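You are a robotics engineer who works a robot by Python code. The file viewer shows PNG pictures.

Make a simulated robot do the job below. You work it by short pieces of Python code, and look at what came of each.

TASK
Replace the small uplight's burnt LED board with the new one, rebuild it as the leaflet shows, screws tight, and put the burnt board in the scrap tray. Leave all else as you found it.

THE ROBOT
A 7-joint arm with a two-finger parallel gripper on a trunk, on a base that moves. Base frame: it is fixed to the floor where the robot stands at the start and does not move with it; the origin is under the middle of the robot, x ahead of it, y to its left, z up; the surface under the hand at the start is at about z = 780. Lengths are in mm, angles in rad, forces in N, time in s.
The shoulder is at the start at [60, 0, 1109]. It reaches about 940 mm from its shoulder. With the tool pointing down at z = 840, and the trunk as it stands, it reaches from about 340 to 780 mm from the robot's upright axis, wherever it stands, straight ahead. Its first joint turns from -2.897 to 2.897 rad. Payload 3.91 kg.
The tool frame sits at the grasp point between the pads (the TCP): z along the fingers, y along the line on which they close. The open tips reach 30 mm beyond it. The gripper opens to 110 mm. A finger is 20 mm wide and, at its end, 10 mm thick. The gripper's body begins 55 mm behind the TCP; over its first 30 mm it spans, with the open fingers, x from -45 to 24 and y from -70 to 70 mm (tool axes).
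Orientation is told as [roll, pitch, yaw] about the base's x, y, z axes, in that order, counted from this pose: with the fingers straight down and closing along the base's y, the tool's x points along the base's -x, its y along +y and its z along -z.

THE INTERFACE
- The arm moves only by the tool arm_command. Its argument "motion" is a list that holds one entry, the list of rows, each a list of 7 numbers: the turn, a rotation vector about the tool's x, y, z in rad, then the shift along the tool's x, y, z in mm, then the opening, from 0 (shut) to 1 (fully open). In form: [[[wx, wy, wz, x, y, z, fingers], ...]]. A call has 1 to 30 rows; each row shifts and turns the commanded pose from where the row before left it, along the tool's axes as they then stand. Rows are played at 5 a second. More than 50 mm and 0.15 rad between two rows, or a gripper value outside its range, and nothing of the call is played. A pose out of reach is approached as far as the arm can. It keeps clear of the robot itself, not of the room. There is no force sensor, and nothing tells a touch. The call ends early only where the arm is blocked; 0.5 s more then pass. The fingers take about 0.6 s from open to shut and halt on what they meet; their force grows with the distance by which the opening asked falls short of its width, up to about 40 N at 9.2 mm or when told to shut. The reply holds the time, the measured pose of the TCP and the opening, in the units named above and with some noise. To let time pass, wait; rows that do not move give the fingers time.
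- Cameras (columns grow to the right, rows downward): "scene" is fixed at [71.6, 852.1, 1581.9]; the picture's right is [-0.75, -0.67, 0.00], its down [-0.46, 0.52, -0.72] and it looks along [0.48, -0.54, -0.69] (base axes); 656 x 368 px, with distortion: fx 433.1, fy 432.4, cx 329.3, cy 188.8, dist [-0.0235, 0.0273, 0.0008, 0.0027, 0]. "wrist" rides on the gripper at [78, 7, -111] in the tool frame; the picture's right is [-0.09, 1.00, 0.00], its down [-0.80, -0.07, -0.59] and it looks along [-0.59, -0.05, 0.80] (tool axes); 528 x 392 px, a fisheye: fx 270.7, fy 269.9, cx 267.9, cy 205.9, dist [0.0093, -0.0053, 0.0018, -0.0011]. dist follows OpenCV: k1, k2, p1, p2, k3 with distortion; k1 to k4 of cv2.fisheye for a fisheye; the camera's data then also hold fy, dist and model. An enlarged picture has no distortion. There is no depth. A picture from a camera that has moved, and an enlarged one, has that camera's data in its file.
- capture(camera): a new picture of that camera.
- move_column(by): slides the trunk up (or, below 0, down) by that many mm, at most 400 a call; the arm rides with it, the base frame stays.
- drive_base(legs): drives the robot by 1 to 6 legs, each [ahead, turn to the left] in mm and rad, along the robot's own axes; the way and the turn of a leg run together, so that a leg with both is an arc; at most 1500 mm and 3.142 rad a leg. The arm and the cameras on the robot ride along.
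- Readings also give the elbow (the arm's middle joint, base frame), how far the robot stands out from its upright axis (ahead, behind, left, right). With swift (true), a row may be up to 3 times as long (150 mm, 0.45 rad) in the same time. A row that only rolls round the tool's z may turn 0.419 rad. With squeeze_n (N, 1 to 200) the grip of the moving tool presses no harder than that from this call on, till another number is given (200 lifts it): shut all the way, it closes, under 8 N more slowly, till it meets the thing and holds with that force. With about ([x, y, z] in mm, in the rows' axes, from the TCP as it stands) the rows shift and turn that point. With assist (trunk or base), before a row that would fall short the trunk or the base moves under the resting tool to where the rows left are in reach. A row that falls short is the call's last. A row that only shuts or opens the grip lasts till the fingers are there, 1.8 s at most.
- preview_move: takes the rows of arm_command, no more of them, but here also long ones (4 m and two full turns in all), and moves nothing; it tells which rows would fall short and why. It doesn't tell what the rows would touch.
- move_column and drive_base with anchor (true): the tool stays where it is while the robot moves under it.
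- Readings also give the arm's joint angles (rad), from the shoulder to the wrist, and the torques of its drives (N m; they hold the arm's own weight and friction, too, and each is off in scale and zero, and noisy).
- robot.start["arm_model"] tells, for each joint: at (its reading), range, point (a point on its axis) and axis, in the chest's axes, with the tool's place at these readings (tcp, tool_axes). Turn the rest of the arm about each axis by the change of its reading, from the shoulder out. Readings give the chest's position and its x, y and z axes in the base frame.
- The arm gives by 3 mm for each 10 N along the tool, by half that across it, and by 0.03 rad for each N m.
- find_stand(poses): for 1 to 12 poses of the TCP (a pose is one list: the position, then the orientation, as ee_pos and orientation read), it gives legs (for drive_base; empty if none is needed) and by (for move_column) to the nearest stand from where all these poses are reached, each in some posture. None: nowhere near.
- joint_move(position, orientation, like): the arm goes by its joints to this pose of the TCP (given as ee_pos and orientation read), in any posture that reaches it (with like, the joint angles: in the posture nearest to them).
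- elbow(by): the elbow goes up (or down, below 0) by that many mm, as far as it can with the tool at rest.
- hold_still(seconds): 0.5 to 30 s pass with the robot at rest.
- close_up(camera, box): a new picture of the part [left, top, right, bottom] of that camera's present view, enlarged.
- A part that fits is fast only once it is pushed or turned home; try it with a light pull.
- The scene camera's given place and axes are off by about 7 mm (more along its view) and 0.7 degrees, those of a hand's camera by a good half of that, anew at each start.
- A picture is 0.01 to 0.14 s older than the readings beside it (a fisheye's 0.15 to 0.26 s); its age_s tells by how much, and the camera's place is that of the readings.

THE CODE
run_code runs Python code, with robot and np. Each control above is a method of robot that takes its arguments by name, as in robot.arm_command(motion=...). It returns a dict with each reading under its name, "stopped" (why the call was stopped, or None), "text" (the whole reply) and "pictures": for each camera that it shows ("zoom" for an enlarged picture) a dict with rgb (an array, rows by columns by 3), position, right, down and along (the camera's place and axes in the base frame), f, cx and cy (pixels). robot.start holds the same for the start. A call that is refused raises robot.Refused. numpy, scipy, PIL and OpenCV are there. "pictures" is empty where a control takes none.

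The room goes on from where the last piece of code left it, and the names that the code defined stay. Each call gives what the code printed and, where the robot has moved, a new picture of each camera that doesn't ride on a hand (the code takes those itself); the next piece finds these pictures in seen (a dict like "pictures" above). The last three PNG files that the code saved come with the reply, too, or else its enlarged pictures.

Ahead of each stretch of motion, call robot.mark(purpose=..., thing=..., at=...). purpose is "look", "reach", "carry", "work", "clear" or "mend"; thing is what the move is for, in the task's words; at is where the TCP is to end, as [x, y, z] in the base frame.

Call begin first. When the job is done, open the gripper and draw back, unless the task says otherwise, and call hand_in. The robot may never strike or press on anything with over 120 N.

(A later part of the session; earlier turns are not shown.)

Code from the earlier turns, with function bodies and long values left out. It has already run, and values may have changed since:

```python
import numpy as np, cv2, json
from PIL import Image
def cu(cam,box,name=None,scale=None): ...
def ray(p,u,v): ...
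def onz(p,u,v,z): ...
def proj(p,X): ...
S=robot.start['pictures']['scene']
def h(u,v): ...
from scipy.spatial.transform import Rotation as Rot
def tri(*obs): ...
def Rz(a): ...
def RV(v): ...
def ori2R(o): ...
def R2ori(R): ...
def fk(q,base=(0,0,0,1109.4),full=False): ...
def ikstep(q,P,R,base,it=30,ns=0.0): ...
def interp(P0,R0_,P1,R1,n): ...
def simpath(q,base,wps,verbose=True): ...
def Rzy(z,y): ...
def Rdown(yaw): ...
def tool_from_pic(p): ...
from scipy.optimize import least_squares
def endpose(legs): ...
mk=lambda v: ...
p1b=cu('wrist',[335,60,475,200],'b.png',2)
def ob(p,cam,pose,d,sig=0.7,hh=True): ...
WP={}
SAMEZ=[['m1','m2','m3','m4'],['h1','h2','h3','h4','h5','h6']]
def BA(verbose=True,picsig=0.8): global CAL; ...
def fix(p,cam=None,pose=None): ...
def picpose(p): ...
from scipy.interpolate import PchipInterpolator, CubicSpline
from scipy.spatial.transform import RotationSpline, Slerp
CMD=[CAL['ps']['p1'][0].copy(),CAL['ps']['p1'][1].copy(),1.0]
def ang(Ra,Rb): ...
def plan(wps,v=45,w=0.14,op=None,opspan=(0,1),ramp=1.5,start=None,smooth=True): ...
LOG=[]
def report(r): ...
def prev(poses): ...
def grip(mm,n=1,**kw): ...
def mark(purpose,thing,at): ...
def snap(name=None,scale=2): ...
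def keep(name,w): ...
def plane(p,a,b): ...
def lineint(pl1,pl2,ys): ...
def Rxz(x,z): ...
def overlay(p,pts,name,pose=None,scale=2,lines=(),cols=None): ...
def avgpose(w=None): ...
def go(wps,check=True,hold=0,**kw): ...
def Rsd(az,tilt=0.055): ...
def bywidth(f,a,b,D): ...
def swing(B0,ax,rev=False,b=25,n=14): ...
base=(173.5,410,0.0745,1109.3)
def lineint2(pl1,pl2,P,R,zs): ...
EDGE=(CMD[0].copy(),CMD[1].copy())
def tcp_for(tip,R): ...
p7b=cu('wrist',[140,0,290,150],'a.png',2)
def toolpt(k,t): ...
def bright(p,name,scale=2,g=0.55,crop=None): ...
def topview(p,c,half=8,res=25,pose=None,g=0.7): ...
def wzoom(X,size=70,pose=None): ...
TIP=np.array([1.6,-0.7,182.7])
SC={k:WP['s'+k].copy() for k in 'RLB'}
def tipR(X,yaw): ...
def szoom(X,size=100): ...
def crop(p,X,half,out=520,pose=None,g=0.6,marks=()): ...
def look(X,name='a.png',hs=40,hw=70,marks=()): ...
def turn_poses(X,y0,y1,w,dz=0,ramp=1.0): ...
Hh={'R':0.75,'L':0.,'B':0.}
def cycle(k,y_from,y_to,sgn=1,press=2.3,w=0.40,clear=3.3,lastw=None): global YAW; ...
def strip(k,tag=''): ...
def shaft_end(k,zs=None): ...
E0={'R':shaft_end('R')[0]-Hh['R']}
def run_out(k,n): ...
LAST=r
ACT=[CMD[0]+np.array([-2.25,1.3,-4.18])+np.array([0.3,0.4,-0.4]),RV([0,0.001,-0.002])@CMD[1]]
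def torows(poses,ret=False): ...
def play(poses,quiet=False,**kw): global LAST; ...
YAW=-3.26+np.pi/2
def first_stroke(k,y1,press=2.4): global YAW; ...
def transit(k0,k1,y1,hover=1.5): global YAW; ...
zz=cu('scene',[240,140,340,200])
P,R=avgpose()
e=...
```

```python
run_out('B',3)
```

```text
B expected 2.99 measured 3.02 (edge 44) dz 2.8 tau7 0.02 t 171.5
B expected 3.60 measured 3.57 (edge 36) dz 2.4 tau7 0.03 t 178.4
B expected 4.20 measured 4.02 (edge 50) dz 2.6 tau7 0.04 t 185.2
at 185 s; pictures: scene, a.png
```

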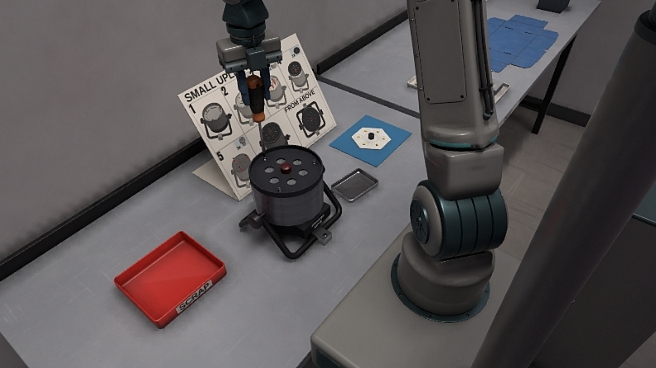

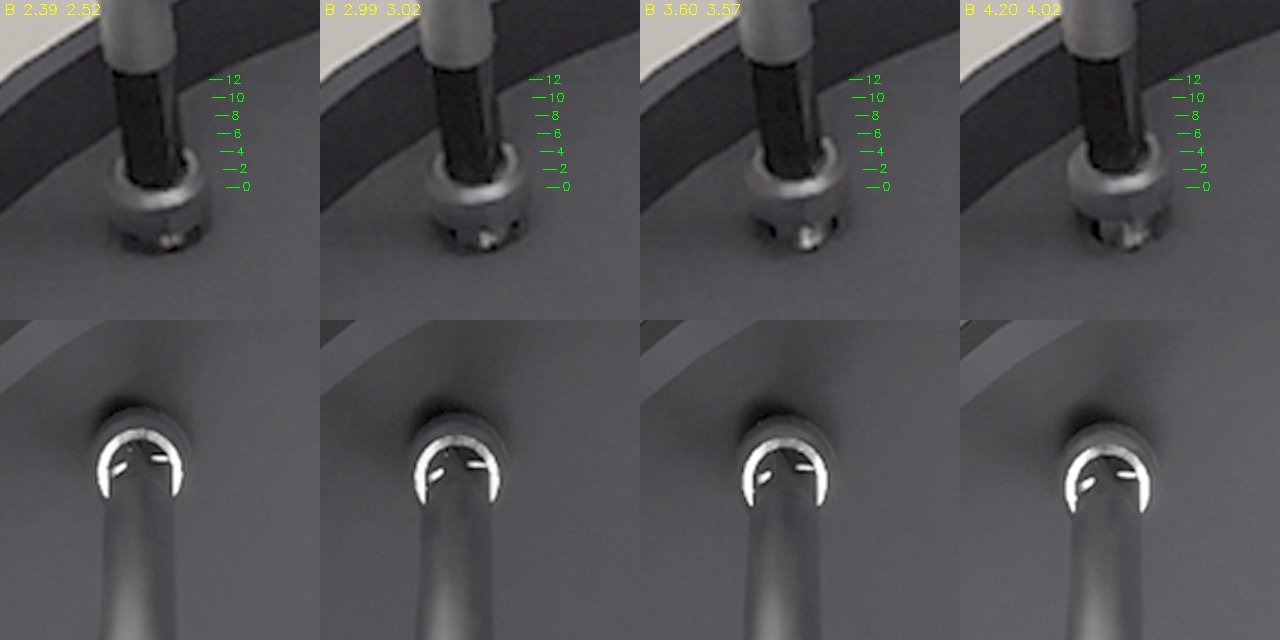

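```python
Hh['B']=4.0
def rollpath(wps,rhos,v=45,w=0.14,wr=0.33,ramp=1.5,op=None,opspan=(0,1)):
    """wps incl. start (P,R); rhos: extra roll about tool z at each"""
    Ps=np.array([p for p,_ in wps],float);Rs=Rot.from_matrix(np.array([r for _,r in wps]));rhos=np.array(rhos,float)
    s=np.r_[0,np.cumsum([max(np.linalg.norm(Ps[i+1]-Ps[i])/v,ang(wps[i][1],wps[i+1][1])/w,abs(rhos[i+1]-rhos[i])/wr,1e-3) for i in range(len(Ps)-1)])]
    u=np.linspace(0,s[-1],400);Pd=PchipInterpolator(s,Ps)(u);rd=PchipInterpolator(s,rhos)(u)
    Rd=Slerp(s,Rs)(u)*Rot.from_rotvec(np.outer(rd,[0,0,1]))
    zs=Rd.as_matrix()[:,:,2]
    ds=np.maximum(np.maximum(np.linalg.norm(np.diff(Pd,axis=0),axis=1)/v,(Rd[:-1].inv()*Rd[1:]).magnitude()/wr),np.linalg.norm(np.diff(zs,axis=0),axis=1)/w)+1e-9
    c=np.r_[0,np.cumsum(ds)];n=int(np.ceil(c[-1]+ramp))
    while True:
        k=np.arange(n)+.5;vel=np.minimum(1,np.minimum(k+.3,n-k+.3)/(ramp+.6))
        if (vel/vel.sum()*c[-1]).max()<=1: break
        n+=1
    uu=np.clip(np.interp(np.cumsum(vel)/vel.sum()*c[-1],c,u),0,s[-1]);uu[-1]=s[-1]
    Pn=PchipInterpolator(s,Ps)(uu);Rn=(Slerp(s,Rs)(uu)*Rot.from_rotvec(np.outer(PchipInterpolator(s,rhos)(uu),[0,0,1]))).as_matrix()
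    o0=CMD[2];o1=o0 if op is None else op/110;fr=np.clip(((np.arange(n)+1)/n-opspan[0])/max(opspan[1]-opspan[0],1e-6),0,1)
    return [(Pn[i],Rn[i],o0+(o1-o0)*fr[i]) for i in range(n)]
def simposes(ps,q=None,every=3):
    q=np.array(LAST['joint angles']) if q is None else q
    for i,(p,r_,o) in enumerate(ps):
        q,e=ikstep(q,p,r_,base,ns=0.02)
        if i%every==0 or i==len(ps)-1: print(i,q,'e%.3f'%e,'tcp',p.round(),'tip',(p+r_@TIP).round(),'elbow',fk(q,base,True)[3][3].round())
EP=np.array([458.2,-120.4,794.6]);ER=EDGE[1]
Rv=Rdown(-2.95);sl=Slerp([0,1],Rot.from_matrix([ER,Rv]))
p0=CMD[0]+[0,0,12]
wps=[(p0,Rv),(p0+[-10,-10,32],Rv),((620,270,1185),Rv),((540,90,1110),sl(0.62).as_matrix()),((480,-75,950),sl(0.22).as_matrix()),(EP+[0,0,45],ER),(EP+[0,0,12],ER)]
r0=-(YAW+2.95)
ps=rollpath(wps,[r0,r0+0.25,r0+1.1,-2.4,-0.45,0,0])
print(len(ps));simposes(ps);print(prev([(p0,CMD[1],0)]+ps))
```

```text
23
0 [ 0.7   0.31  0.71  1.74 -0.21  1.17 -2.55] e0.000 tcp [ 697.  393. 1157.] tip [699. 393. 974.] elbow [ 363.  352. 1463.]
3 [ 0.84  0.13  0.54  1.84 -0.07  1.2  -2.13] e0.000 tcp [ 636.  301. 1184.] tip [ 638.  299. 1002.] elbow [ 305.  373. 1482.]
6 [ 1.    0.03  0.36  1.98  0.11  0.99 -1.62] e0.000 tcp [ 590.  208. 1175.] tip [622. 207. 995.] elbow [ 271.  386. 1488.]
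9 [ 1.13  0.04  0.22  2.1   0.43  0.76 -1.16] e0.000 tcp [ 560.  140. 1141.] tip [632. 140. 973.] elbow [ 267.  372. 1487.]
12 [ 1.27  0.19  0.11  2.16  0.94  0.7  -0.9 ] e0.000 tcp [ 532.   69. 1097.] tip [642.  68. 951.] elbow [ 276.  316. 1476.]
15 [ 1.42  0.46  0.04  2.1   1.37  0.85 -0.55] e0.000 tcp [ 506.   -6. 1035.] tip [649. -10. 922.] elbow [ 280.  217. 1433.]
18 [ 1.59  0.88  0.06  1.88  1.58  1.13 -0.02] e0.000 tcp [477. -81. 940.] tip [649. -93. 878.] elbow [ 255.   98. 1322.]
21 [1.71 1.34 0.14 1.53 1.6  1.36 0.27] e0.000 tcp [ 458. -120.  824.] tip [ 639. -141.  815.] elbow [ 215.   36. 1159.]
22 [1.71 1.39 0.14 1.49 1.6  1.36 0.26] e0.000 tcp [ 458. -120.  807.] tip [ 639. -141.  798.] elbow [ 214.   35. 1143.]
every row is in reach
at 185 s; pictures: scene
```

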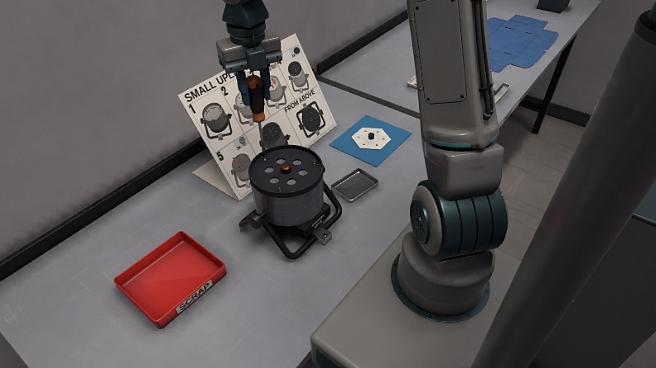

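```python
mark('carry','screwdriver to the table edge',EP)
r=play([(CMD[0]+[0,0,5],CMD[1],0),(p0,CMD[1],0)],quiet=True)
r=play(ps+[ps[-1]],swift=True)
w=snap('a.png');P,R=avgpose(w);print(P-CMD[0],1000*Rot.from_matrix(R@CMD[1].T).as_rotvec())
zz=cu('scene',[240,140,340,200]);bright(zz,'b.png')
```

```text
t 191.2 ee [ 462.6 -122.2  807.9] dP [ 4.4 -1.8  1.3] dR(mrad) [-0.37 -0.16  6.42] open 31.2 q [1.71 1.39 0.16 1.48 1.58 1.34 0.27] tau [ -0.58 -23.65   2.65  -2.93   0.23   1.33   0.08] elbow [ 209.    33.3 1141. ] trunk [-555.0, 55.0] 
[ 4.63 -2.64  1.2 ] [-0.82  0.56  6.56]
at 191 s; pictures: scene, a.png, b.png
```

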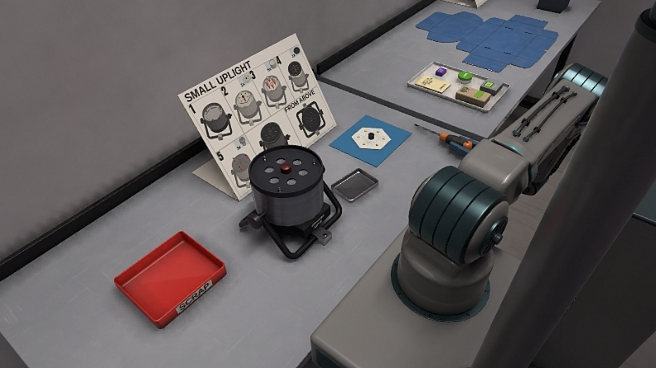

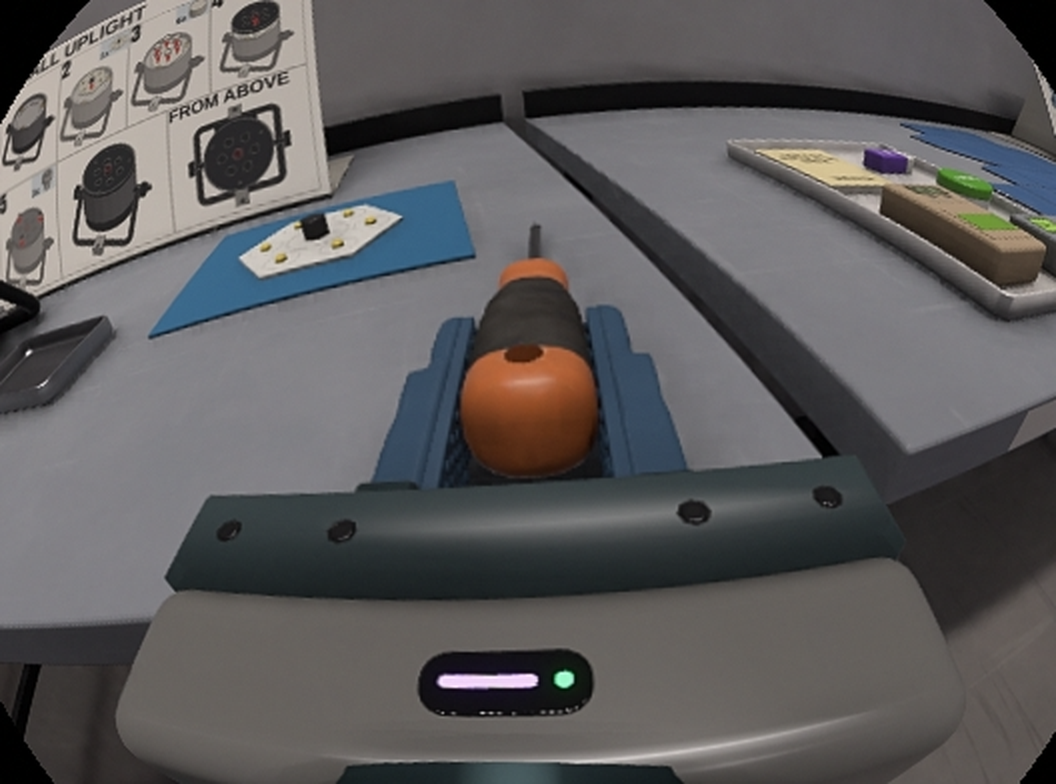

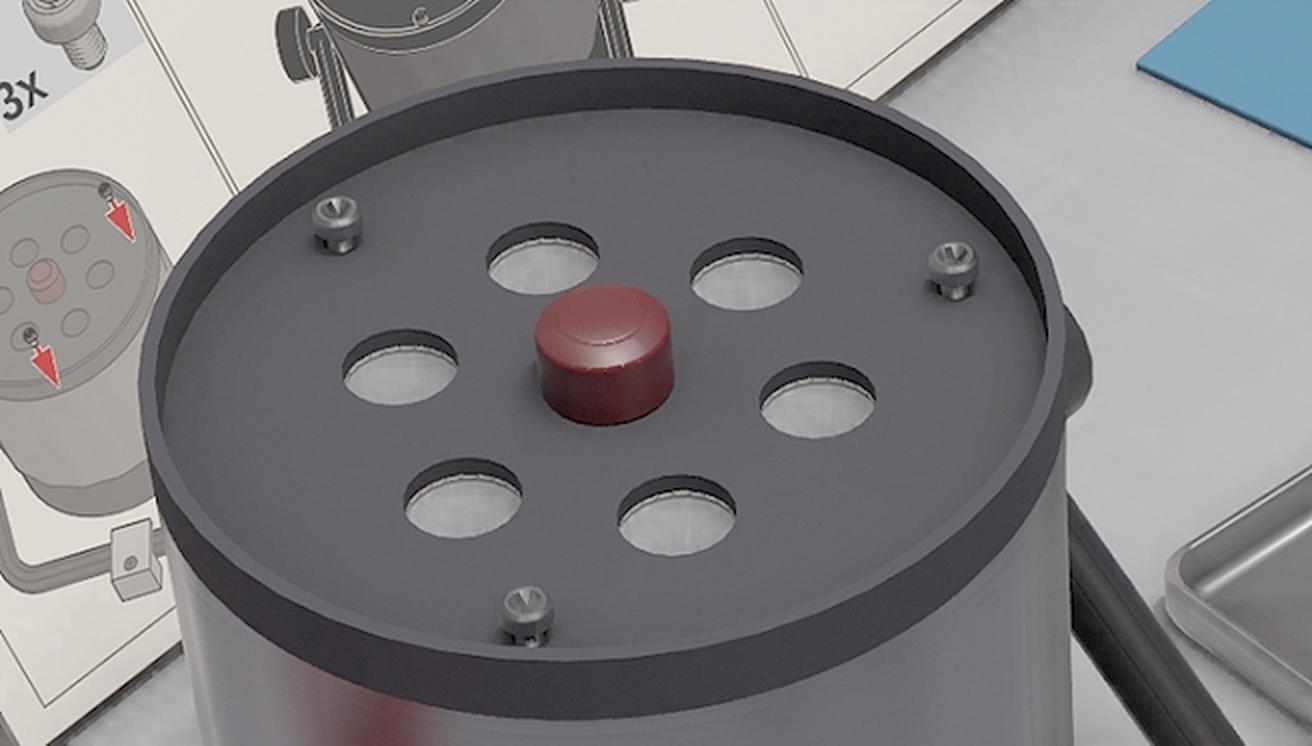

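```python
HIST=[]
for r_,c_ in LOG:
    if r_['clock'] in (86.8,138.8): HIST.append([c_[0].copy(),c_[1].copy(),np.array(r_['ee_pos']),ori2R(r_['orientation'])])
def anchor(w=None,add=True,verbose=True):
    """fit the fixed offset between my integrated command and the readings, from free-air stops"""
    if add:
        P,R=avgpose(w);HIST.append([ACT[0].copy(),ACT[1].copy(),P,R])
    c=np.mean([h_[0] for h_ in HIST],0)
    def res(x):
        D=RV(x[3:]/1000);return np.concatenate([np.r_[(c+D@(a-c)+x[:3]-p)/0.9,Rot.from_matrix(D@ar@r.T).as_rotvec()*1000/2.5] for a,ar,p,r in HIST])
    x=least_squares(res,np.zeros(6)).x;D=RV(x[3:]/1000)
    for h_ in HIST: h_[0]=c+D@(h_[0]-c)+x[:3];h_[1]=D@h_[1]
    ACT[:]=[c+D@(ACT[0]-c)+x[:3],D@ACT[1]];CMD[0]=ACT[0].copy();CMD[1]=ACT[1].copy()
    P,R=HIST[-1][2:]
    if verbose: print('anchor',x,'| residual now',P-HIST[-1][0],1000*Rot.from_matrix(R@HIST[-1][1].T).as_rotvec())
    return P,R
anchor(w)
r=go([(EP+[0,0,0.2],ER)],v=6,ramp=0.5,hold=1)
mark('clear','screwdriver',EP+[0,0,60])
r=play([(CMD[0],CMD[1],o/110) for o in (35,48,48,48)])
w=snap('a.png');anchor(w)
p8s=cu('scene',[400,110,500,175],'b.png',2)
```

```text
anchor [ 2.04 -1.06  0.21 -2.06 -1.45  4.66] | residual now [ 0.55 -0.48  0.39] [1.16 2.38 1.78]
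t 192.2 ee [ 457.2 -119.   796.2] dP [-1.   1.4  1.4] dR(mrad) [ -5.11 -31.86   4.45] open 31.3 q [1.73 1.43 0.17 1.46 1.58 1.37 0.25] tau [  0.78 -21.09   0.41  -2.39  -0.05  -0.6    0.06] elbow [ 208.9   33.3 1123.5] trunk [-555.0, 55.0] 
t 193.4 ee [ 457.4 -120.1  794. ] dP [-0.8  0.3 -0.8] dR(mrad) [ 4.67 -1.98  1.27] open 48.1 q [1.72 1.42 0.16 1.47 1.58 1.35 0.26] tau [ -0.09 -23.83   2.48  -2.62   0.26   1.16   0.07] elbow [ 208.7   34.3 1130. ] trunk [-555.0, 55.0] 
anchor [-0.25 -0.05 -0.25  0.95  0.02  0.02] | residual now [-0.75 -0.3  -0.5 ] [ 3.96 -1.26  1.52]
at 193 s; pictures: scene, a.png, b.png
```

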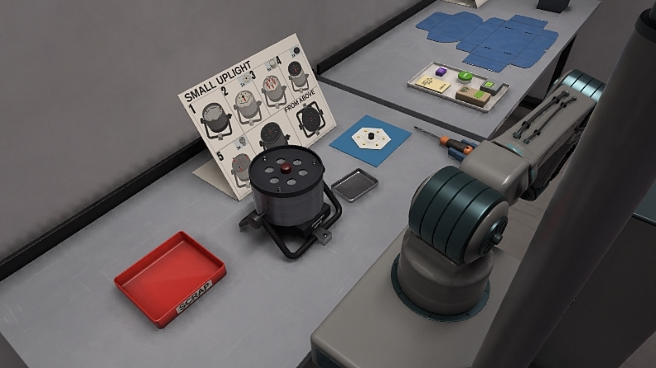

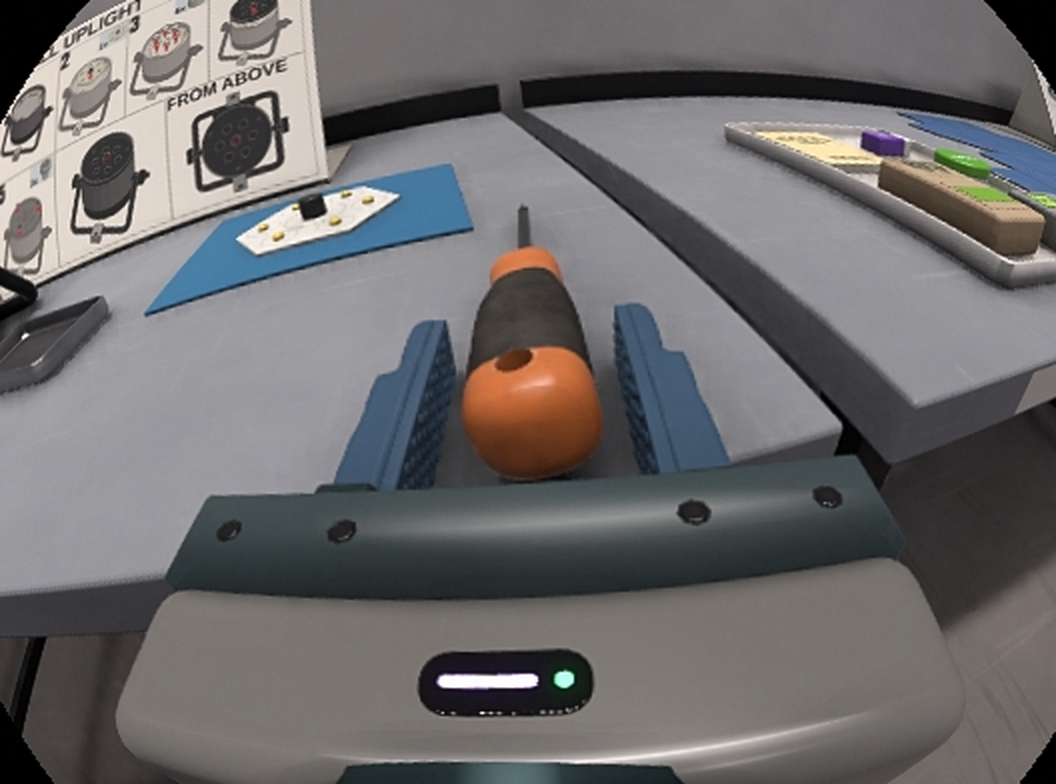

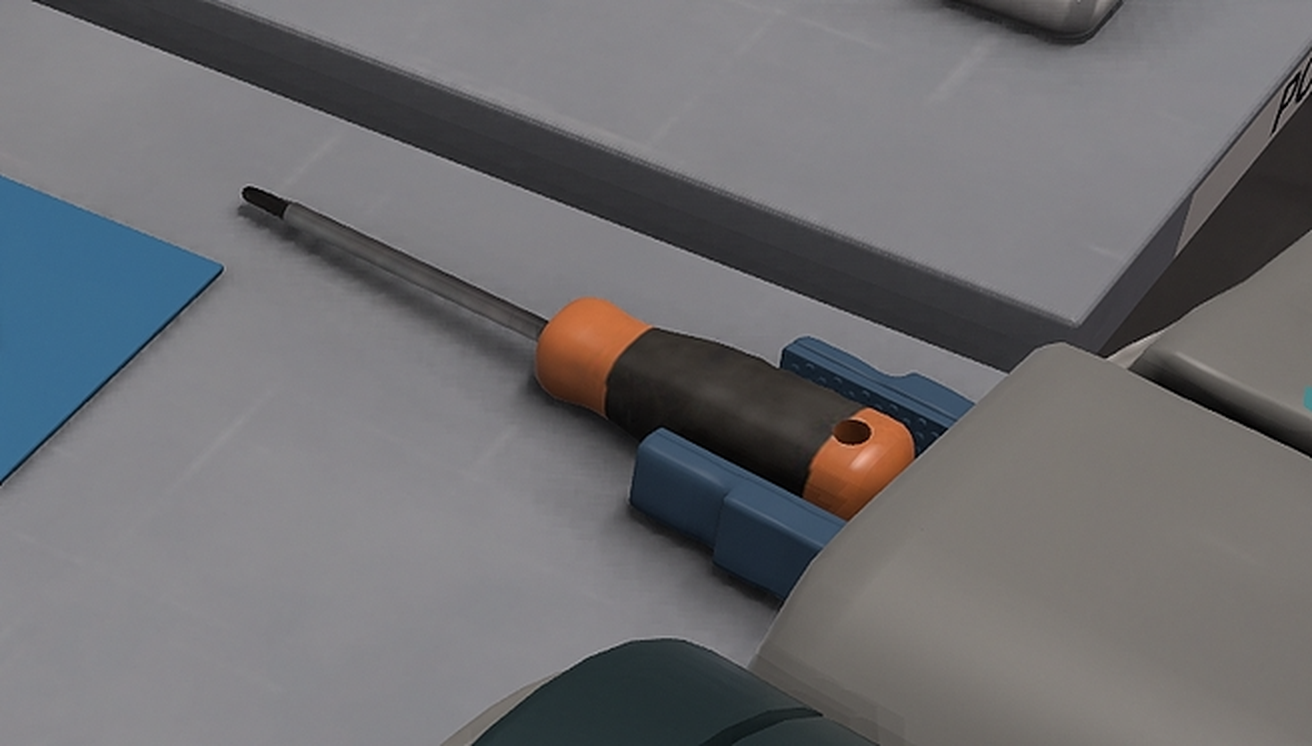

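```python
C0=np.mean(list(SC.values()),0);print(C0)
def circ(c,r,z,n=90): a=np.linspace(0,2*np.pi,n);return np.c_[c[0]+r*np.cos(a),c[1]+r*np.sin(a),np.full(n,z)]
zz=cu('scene',[240,140,340,200]);zb_=dict(zz);zb_['rgb']=(255*(zz['rgb']/255.)**.55).astype(np.uint8)
f=fix(zz)
def fitcirc(f,pts,c=None,z=None,x0=None):
    def res(x):
        cc=c if c is not None else x[2:4];zz_=z if z is not None else x[1]
        return [np.hypot(*(onz(f,*h(*p),zz_)[:2]-cc[:2]))-x[0] for p in pts]+[1e-4*(x[1]-x0[1]),1e-4*(x[2]-x0[2]),1e-4*(x[3]-x0[3])]
    s=least_squares(res,x0);return s.x,np.round(s.fun[:-3],2)
print('rim out',fitcirc(f,[(630,58),(140,395),(1066,330),(600,660),(300,590),(950,540),(300,150),(900,112)],c=C0,x0=[86,955,0,0]))
print('plate edge',fitcirc(f,[(640,109),(400,150),(880,152),(240,245),(1000,245)],c=C0,x0=[83,944,0,0]))
print('band bottom',fitcirc(f,[(600,720),(300,655),(900,632),(1020,530),(200,565)],c=C0,x0=[86,940,0,0]))
print('knob foot',fitcirc(f,[(606,426),(560,414),(655,410),(539,378),(674,375)],c=C0,x0=[12,944,0,0]))
print('knob top',fitcirc(f,[(600,285),(560,296),(645,294),(535,332),(670,328),(600,372)],c=C0,x0=[12,960,0,0]))
zd=cu('scene',[300,150,400,215],'b.png',2)
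overlay(zb_,[],'a.png',lines=[circ(C0,86,956),circ(C0,12.5,944.5),circ(C0,12.5,961)])
```

```text
[638.69 390.68 949.26]
rim out (array([ 81.38, 955.11,   0.  ,   0.  ]), array([-0.16,  0.39,  0.44,  0.57, -2.06,  0.86, -0.07,  0.02]))
plate edge (array([ 79.32, 945.28,   0.  ,   0.  ]), array([-1.09,  0.54, -0.04,  1.56, -0.97]))
band bottom (array([ 80.53, 939.78,   0.  ,   0.  ]), array([ 0.02, -0.17, -0.21,  0.85, -0.49]))
knob foot (array([ 12.13, 945.55,   0.  ,   0.  ]), array([ 0.23, -0.05, -0.11,  0.44, -0.51]))
knob top (array([ 11.88, 957.76,   0.  ,   0.  ]), array([ 0.03,  0.32, -0.45,  0.16, -0.04, -0.02]))
at 193 s; pictures: b.png, a.png
```

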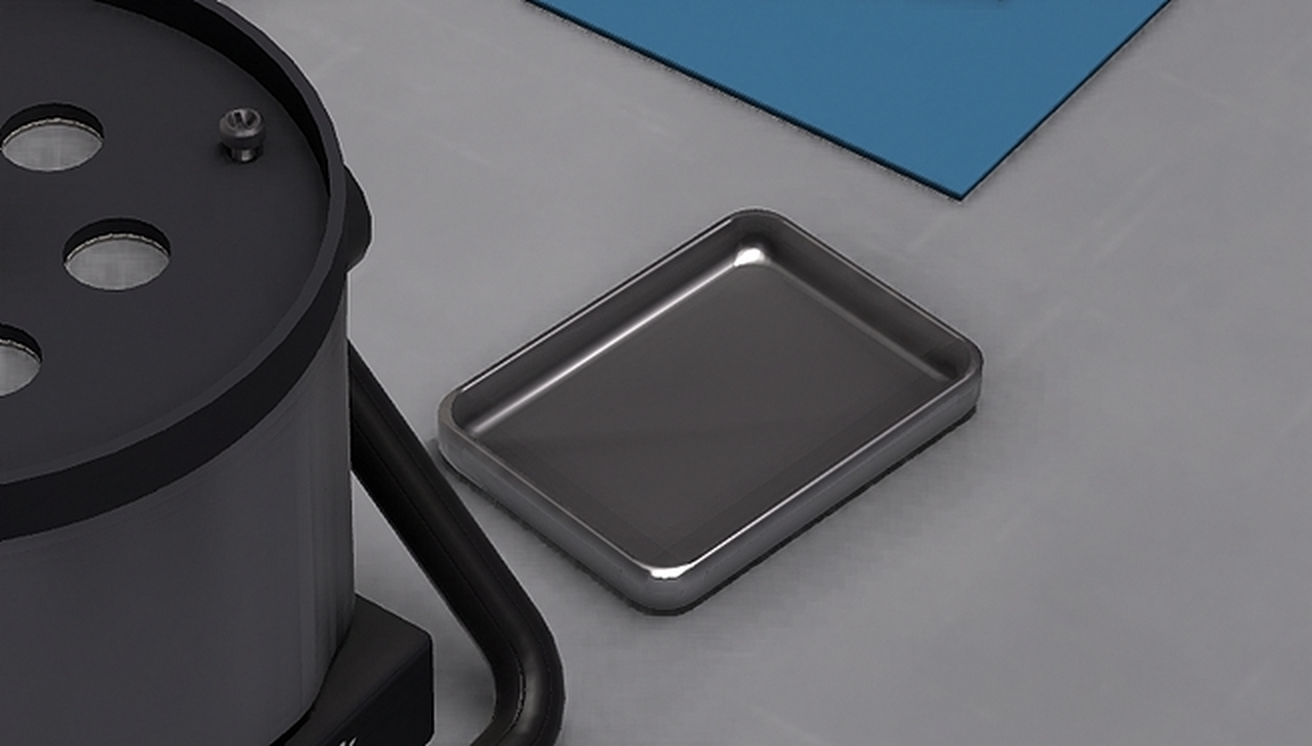

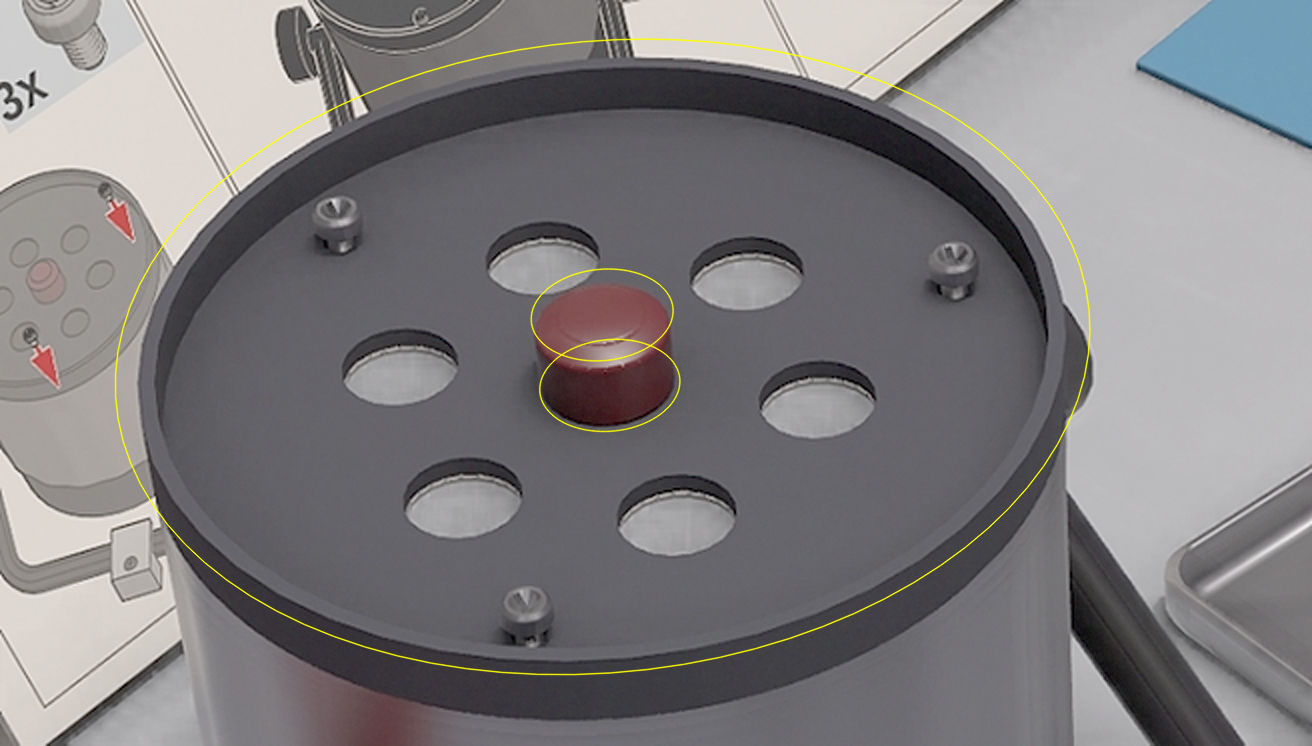

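```python
TZ=780.0
f=fix(zd)
b=onz(f,*h(665,614),TZ);print(b,[onz(f,*h(665,583),z) for z in (788,790,792)])
E=[[onz(f,*h(*p),790.5) for p in e] for e in (((447,393),(738,212)),((775,213),(975,343)),((978,376),(690,579)),((643,579),(442,428)))]
def isect(a,b):
    t=np.linalg.solve(np.c_[(a[1]-a[0])[:2],-(b[1]-b[0])[:2]],(b[0]-a[0])[:2]);return a[0]+(a[1]-a[0])*t[0]
DC=np.array([isect(E[i],E[(i+1)%4]) for i in range(4)]);print(DC,DC.mean(0),[np.linalg.norm(DC[i]-DC[i-1]) for i in range(4)],[np.degrees(np.arctan2(*(DC[i]-DC[i-1])[1::-1])) for i in range(4)])
print('yoke',onz(f,*h(562,670),790),onz(f,*h(440,495),820))
Image.fromarray(topview(p7b,np.r_[C0[:2],790],half=200,res=2.5,pose=CAL['ps']['p7'])).save('b.png')
Image.fromarray(topview(S,np.array([600,250,785]),half=250,res=2)).save('a.png')
fw=fix(p7b,pose=CAL['ps']['p7']);print(onz(fw,*h(1028,560),830),onz(fw,*h(985,850),790),onz(fw,*h(1022,260),790))
```

```text
[569.09 246.99 780.  ] [array([570.41, 245.71, 788.  ]), array([569.14, 247.25, 790.  ]), array([567.87, 248.79, 792.  ])]
[[637.25 133.88 790.5 ]
 [558.31 139.61 790.5 ]
 [566.03 250.64 790.5 ]
 [647.77 242.85 790.5 ]] [602.34 191.74 790.5 ] [np.float64(109.47465410390929), np.float64(79.1497917534787), np.float64(111.29754064903265), np.float64(82.10780079103249)] [np.float64(-95.51037375783514), np.float64(175.84845735002608), np.float64(86.02401819841602), np.float64(-5.444801945718809)]
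yoke [568.43 282.72 790.  ] [604.38 282.55 820.  ]
[655.48 287.39 830.  ] [561.26 282.89 790.  ] [725.1  297.15 790.  ]
at 193 s; pictures: b.png, a.png
```

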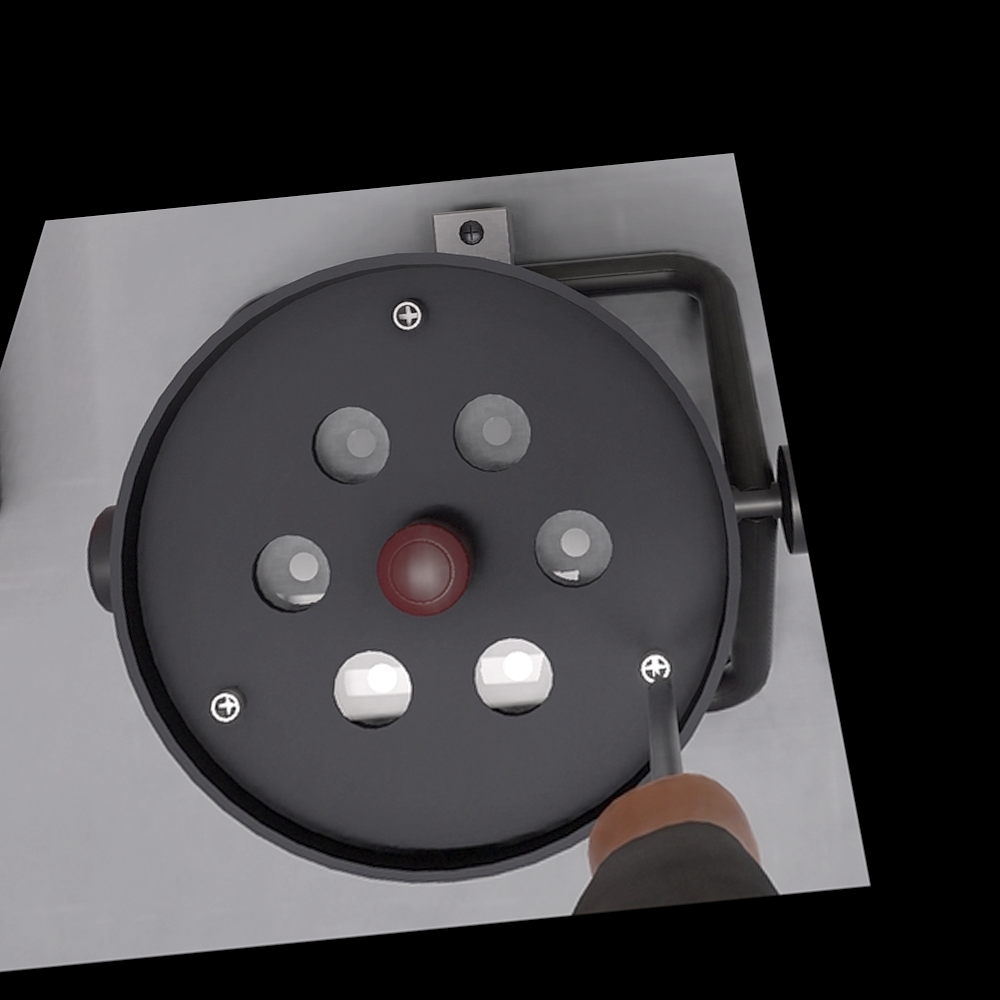

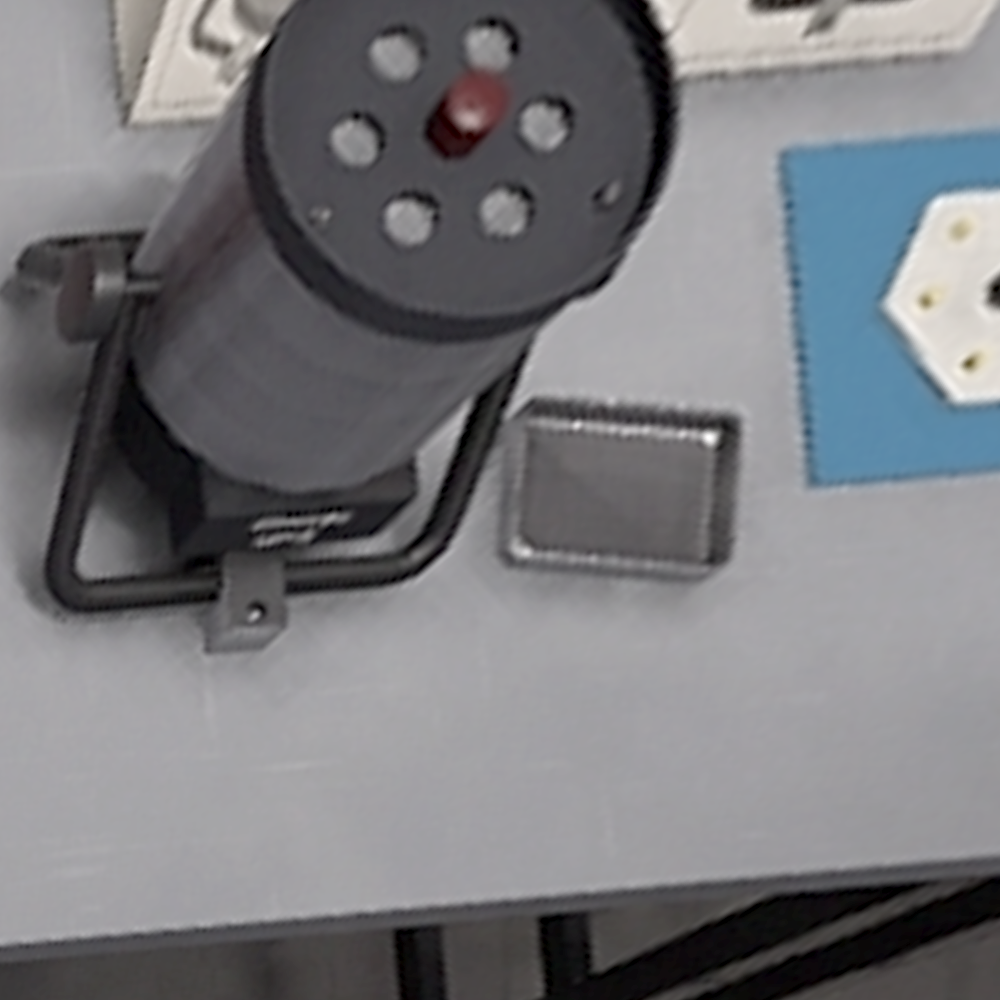

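```python
KY=0.09;RK=Rdown(KY)
p0=CMD[0]+[0,0,22];ER2=CMD[1]
Rv=Rdown(-2.95);sl=Slerp([0,1],Rot.from_matrix([ER2,Rv]))
KP=np.array([C0[0],C0[1],978.0])
wps=[(CMD[0].copy(),ER2),(CMD[0]+[0,0,50],ER2),((490,-50,950),sl(0.25).as_matrix()),((560,150,1040),sl(0.7).as_matrix()),((625,345,1040),Rv),(KP+[0,0,28],Rv)]
rf=-(KY+2.95)
ps=rollpath(wps,[0,0,-0.4,-1.7,rf+0.25,rf],op=42,opspan=(0.3,0.8))
print(len(ps));simposes(ps);print(prev(ps),ang(ps[-1][1],RK))
mark('reach','cover',KP)
r=play(ps[:3],quiet=True)
r=play(ps[3:]+[ps[-1]]*2,swift=True)
w=snap('a.png');keep('p9',w);anchor(w)
p9a=cu('wrist',[150,20,385,255],'b.png',2)
p9s=cu('scene',[235,75,345,200],'c.png',2)
```

```text
17
0 [1.73 1.38 0.16 1.5  1.58 1.34 0.26] e0.000 tcp [ 458. -120.  811.] tip [ 639. -141.  802.] elbow [ 208.   35. 1146.]
3 [1.64 0.94 0.13 1.87 1.58 1.12 0.08] e0.000 tcp [477. -79. 923.] tip [651. -92. 867.] elbow [ 239.   85. 1303.]
6 [ 1.41  0.5   0.09  2.17  1.47  0.76 -0.29] e0.000 tcp [516.  21. 999.] tip [656.  17. 881.] elbow [ 287.  207. 1425.]
9 [ 1.05  0.2   0.11  2.28  0.84  0.47 -0.2 ] e0.000 tcp [ 557.  140. 1040.] tip [641. 141. 878.] elbow [ 299.  324. 1474.]
12 [0.64 0.17 0.14 2.25 0.11 0.56 0.11] e0.000 tcp [ 599.  266. 1040.] tip [632. 267. 860.] elbow [ 320.  366. 1478.]
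15 [ 0.42  0.3   0.29  2.13 -0.13  0.72  0.01] e0.000 tcp [ 635.  379. 1018.] tip [634. 378. 835.] elbow [ 376.  375. 1461.]
16 [ 0.4   0.33  0.3   2.14 -0.15  0.69 -0.01] e0.000 tcp [ 639.  391. 1006.] tip [637. 390. 823.] elbow [ 387.  375. 1457.]
every row is in reach 3.185431977864297e-16
Traceback (most recent call last):
  File "code59", line 11, in <module>
    r=play(ps[:3],quiet=True)
  File "code46", line 14, in play
    part=poses[i:i+30];rows,new=torows(part,True);r=robot.arm_command(motion=[rows],**kw);LAST=r;ACT[:]=new
                                                    ~~~~~~~~~~~~~~~~~^^^^^^^^^^^^^^^^^^^^
Refused: row 3 steps farther than a row can; nothing moved
at 193 s; pictures: scene
```

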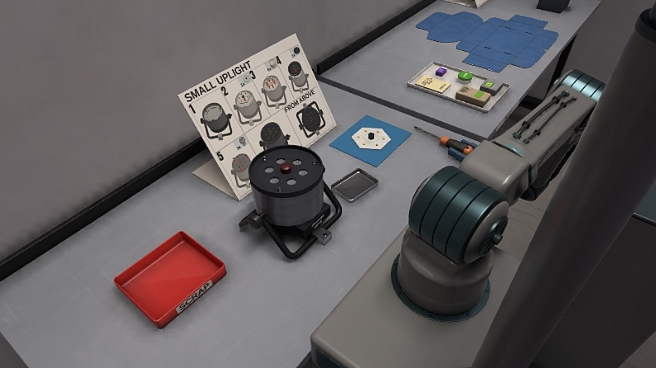

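```python
r=play(ps+[ps[-1]]*2,swift=True)
w=snap('a.png');keep('p9',w);anchor(w)
p9a=cu('wrist',[150,20,385,255],'b.png',2)
p9s=cu('scene',[235,75,345,200],'c.png',2)
```

```text
t 197.3 ee [ 638.3  389.1 1003.6] dP [-0.39 -1.58 -2.4 ] dR(mrad) [3.98 0.37 3.  ] open 42.4 q [ 0.4   0.34  0.3   2.13 -0.15  0.69 -0.01] tau [  0.08 -14.68   1.16  -4.8    0.08  -0.05   0.05] elbow [ 386.1  372.3 1455.2] trunk [-555.0, 55.0] 
pic pose - cmd [ 2.15 -0.39 -0.75] [ 3.76 -1.4   4.  ]
anchor [ 0.17 -0.2  -0.32  0.22  0.14  0.31] | residual now [ 0.75 -0.83 -1.32] [ 3.54 -0.93  3.67]
at 197 s; pictures: scene, a.png, b.png, c.png
```

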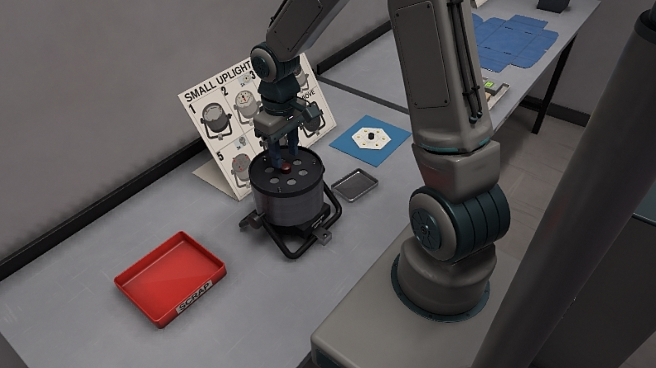

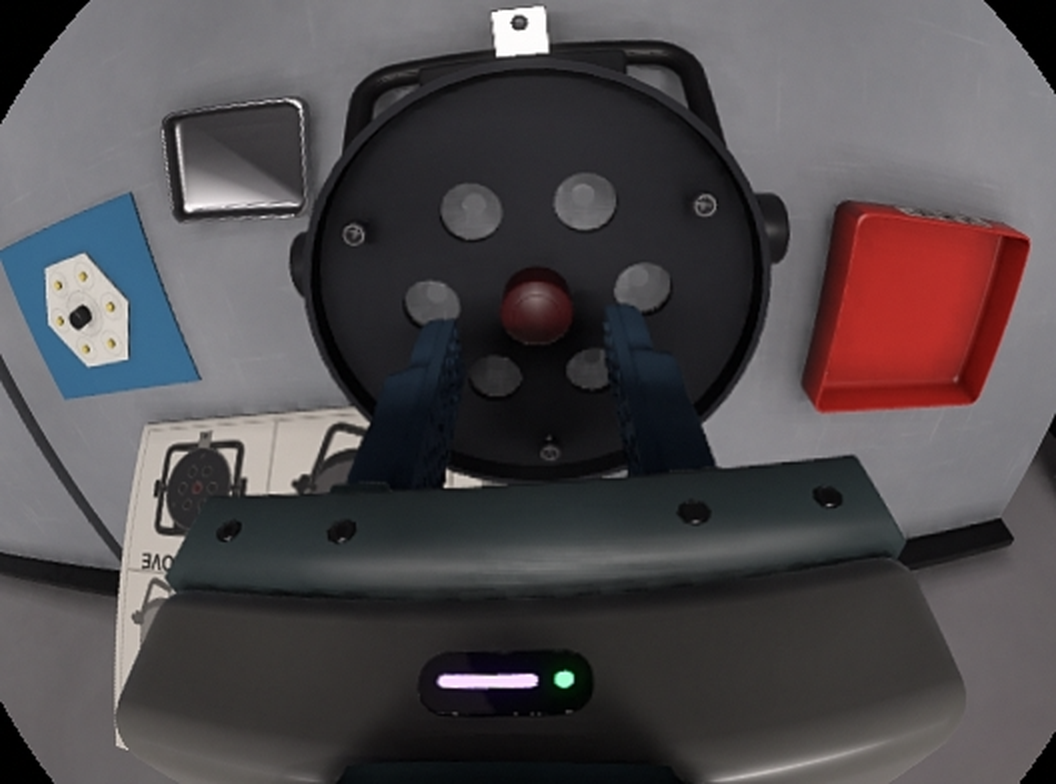

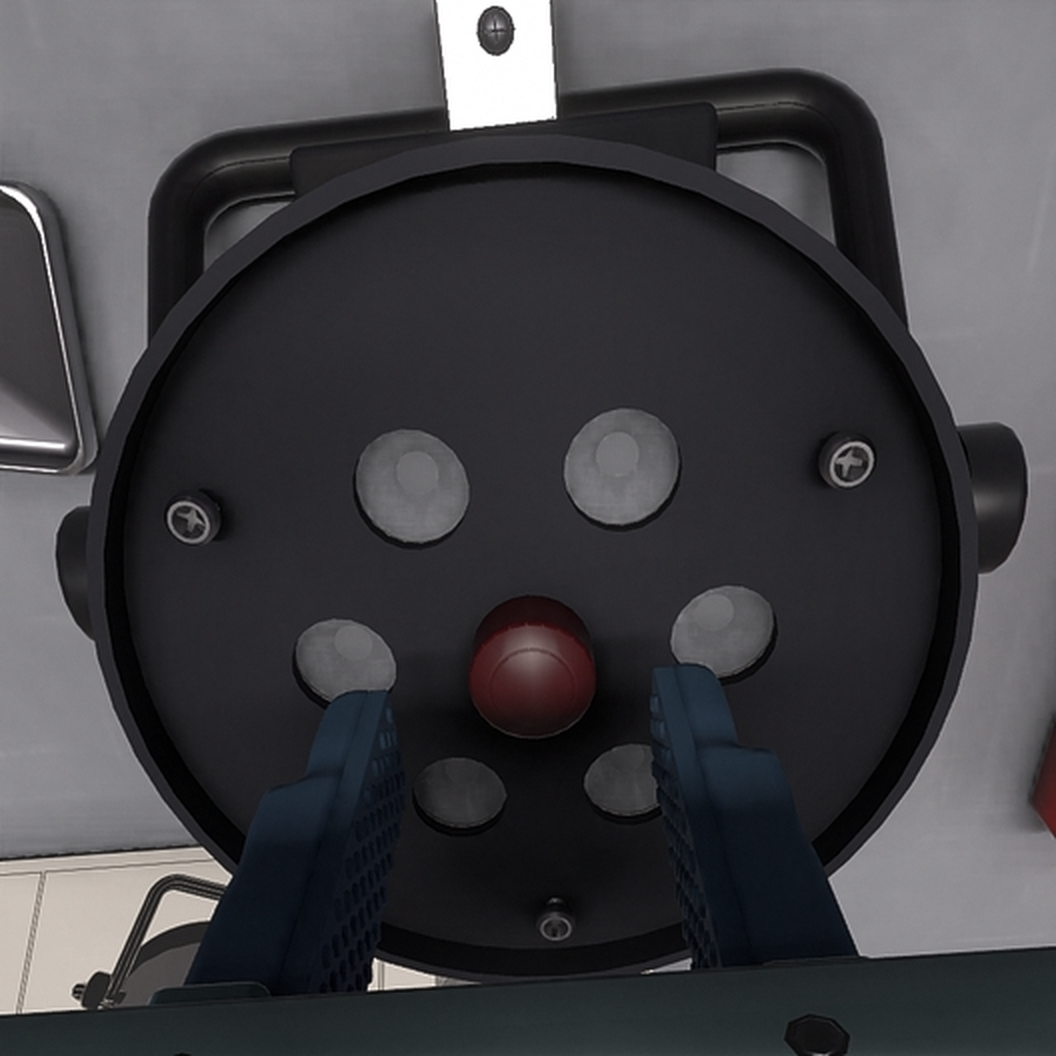

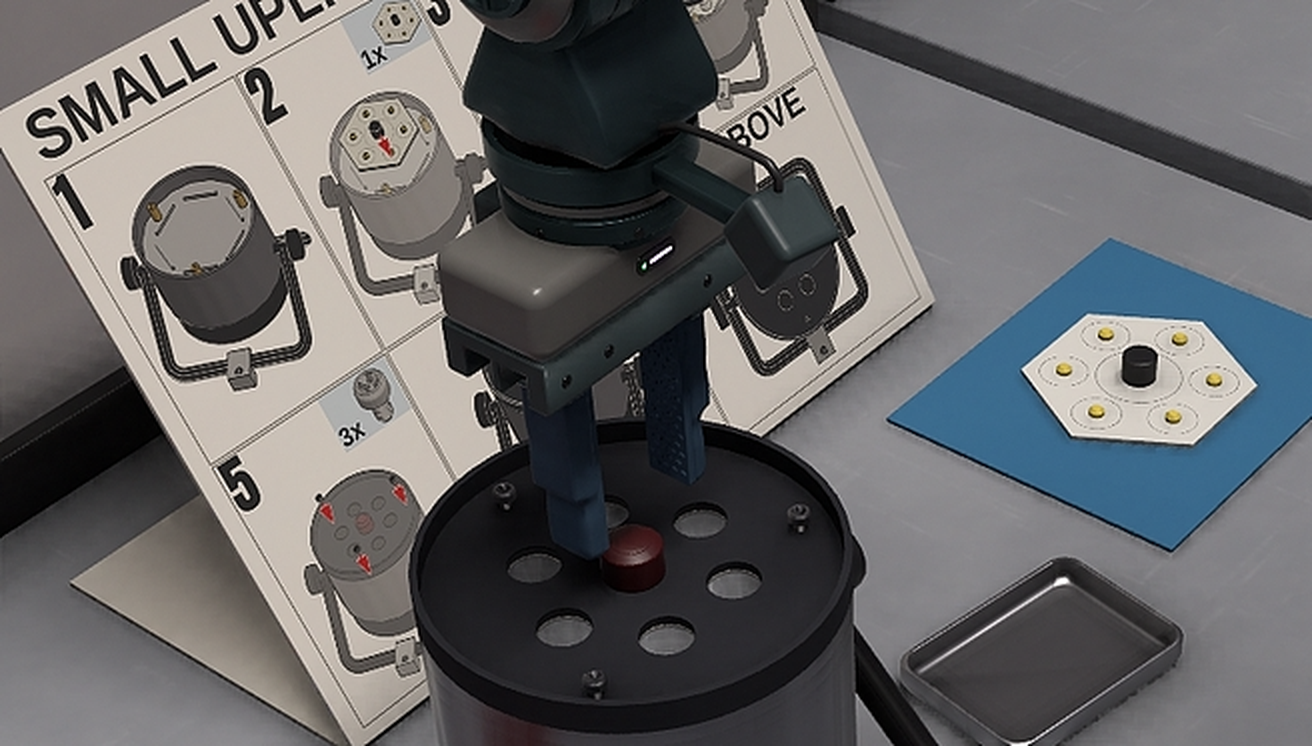

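```python
ob(p9a,'w','p9',dict(uR=(190,521),uL=(850,463),uB=(556,924),clamp=(496,31)),0.8)
ob(zz,'s',None,dict(uB=(337,208),uR=(953,253),uL=(526,598)),1.0)
ob(p1b,'w','p1',dict(clamp=(248,89)),1.0)
ob(p9s,'s','p9',{'T_a+':(567,381),'T_b+':(609,351),'T_b-':(707,281),'T_led':(643,266)},0.7)
SAMEZ.append(['uB','uL','uR'])
BA()
P,R=CAL['ps']['p9'];fw=fix(p9a,pose=(P,R))
print('true-cmd',P-CMD[0],1000*Rot.from_matrix(R@CMD[1].T).as_rotvec())
HO=[(412,489),(622,469),(723,633),(346,664),(460,795)]
H=np.array([onz(fw,*h(*p),945.3) for p in HO]);print(H,np.linalg.norm(H[:,:2]-C0[:2],axis=1),np.degrees(np.arctan2(H[:,1]-C0[1],H[:,0]-C0[0])))
K=onz(fw,*h(532,680),957.8);print('knob',K,(K-P)@R,'holes mid',(H[2]+H[3])/2,np.mean([WP['u'+k] for k in 'RLB'],0),np.mean([WP['s'+k] for k in 'RLB'],0))
```

```text
cost 52.864609446641296 
scene [  1.38   0.58  -8.23   4.96 -13.04  13.48] [1.3  1.   1.16 0.74 0.87 1.02] 
wrist [ 0.36  1.39 -2.22  2.3  -0.9   2.93] [0.4  0.3  0.61 0.64 0.89 1.07] 
nom [-0.06  0.05 -0.09 -0.38 -0.45 -0.62] 
tool [ 23.03  45.67  25.09 -64.13  24.41   6.46 -88.02   5.59  71.27 -48.68   9.46  29.34]
p1 [-0.76 -2.11 -0.04 -0.53  0.4  -0.26]
p3 [ 0.25  0.96  0.56  0.58  0.6  -0.94]
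p6 [-0.44  0.51 -0.24 -1.61  0.36 -1.3 ]
p7 [ 0.53 -1.97  0.28 -0.57 -0.43  0.11]
p9 [ 0.76  0.43  2.03 -0.19 -0.79  0.51]
start [ 0.46  0.67  0.34 -0.31  0.44 -1.22]
clamp [534.2  382.21 800.45] [0.55 0.61 2.22]
corner [ 441.88 -207.32  778.27] [1.12 1.55 1.9 ]
h1 [754.96 -25.69 785.4 ] [0.51 0.5  0.62]
h2 [706.08 -60.03 785.4 ] [0.5  0.5  0.62]
h3 [651.57 -34.77 785.35] [0.47 0.49 0.62]
h4 [646.32  24.84 785.37] [0.45 0.45 0.62]
h5 [695.16  59.2  785.39] [0.45 0.45 0.62]
h6 [749.46  33.85 785.4 ] [0.49 0.49 0.62]
leaf [788.66 436.1  784.18] [1.38 1.25 1.38]
m1 [793.67 -92.17 782.07] [0.56 0.56 0.62]
m2 [ 624.74 -107.18  782.06] [0.5  0.51 0.62]
m3 [607.49  91.6  782.06] [0.42 0.43 0.62]
m4 [775.8  106.65 782.07] [0.48 0.46 0.62]
sB [704.56 396.65 948.93] [0.47 0.46 0.66]
sL [600.94 444.71 948.95] [0.47 0.47 0.66]
sR [611.33 331.12 948.94] [0.4  0.4  0.65]
uB [703.68 396.86 952.99] [0.77 0.55 0.82]
uL [601.42 444.31 952.99] [0.57 0.51 0.81]
uR [611.02 331.42 953.  ] [0.58 0.59 0.82]
true-cmd [ 0.23 -1.   -0.11] [ 3.47 -0.84  3.68]
[[607.78 369.6  945.3 ]
 [604.35 406.81 945.3 ]
 [634.93 428.38 945.3 ]
 [641.51 353.97 945.3 ]
 [672.56 375.37 945.3 ]] [37.41 37.95 37.89 36.81 37.17] [-145.71  154.84   95.7   -85.6   -24.32]
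knob [638.89 391.01 957.8 ] [ 0.06  1.31 47.84] holes mid [638.22 391.18 945.3 ] [638.71 390.86 952.99] [638.94 390.82 948.94]
at 197 s; pictures: none, as the robot has not moved
```

```python
C0=np.array([638.8,390.9,945.2]);SC={k:WP['s'+k].copy() for k in 'RLB'}
RK2=RV([-0.002,0,-0.003])@RK
r=go([(np.array([C0[0]-0.2,C0[1]+0.8,977.6]),RK2)],v=14,ramp=0.8,op=36,hold=2)
w=snap();keep('p10',w)
p10a=cu('wrist',[130,30,405,270],'a.png',2)
p10b=cu('wrist',[220,130,320,230],'b.png',2)
p10s=cu('scene',[240,100,340,200],'c.png',2)
```

```text
t 198.8 ee [638.9 392.2 978.2] dP [0.3 0.5 0.6] dR(mrad) [ 4.16 -1.83 -4.  ] open 35.7 q [ 0.37  0.39  0.28  2.15 -0.18  0.62  0.03] tau [ -0.26 -14.57   0.78  -5.    -0.01   0.02   0.08] elbow [ 405.7  375.1 1447. ] trunk [-555.0, 55.0] 
pic pose - cmd [-0.06 -1.32  0.24] [ 3.31 -1.73 -2.8 ]
at 199 s; pictures: scene, a.png, b.png, c.png
```

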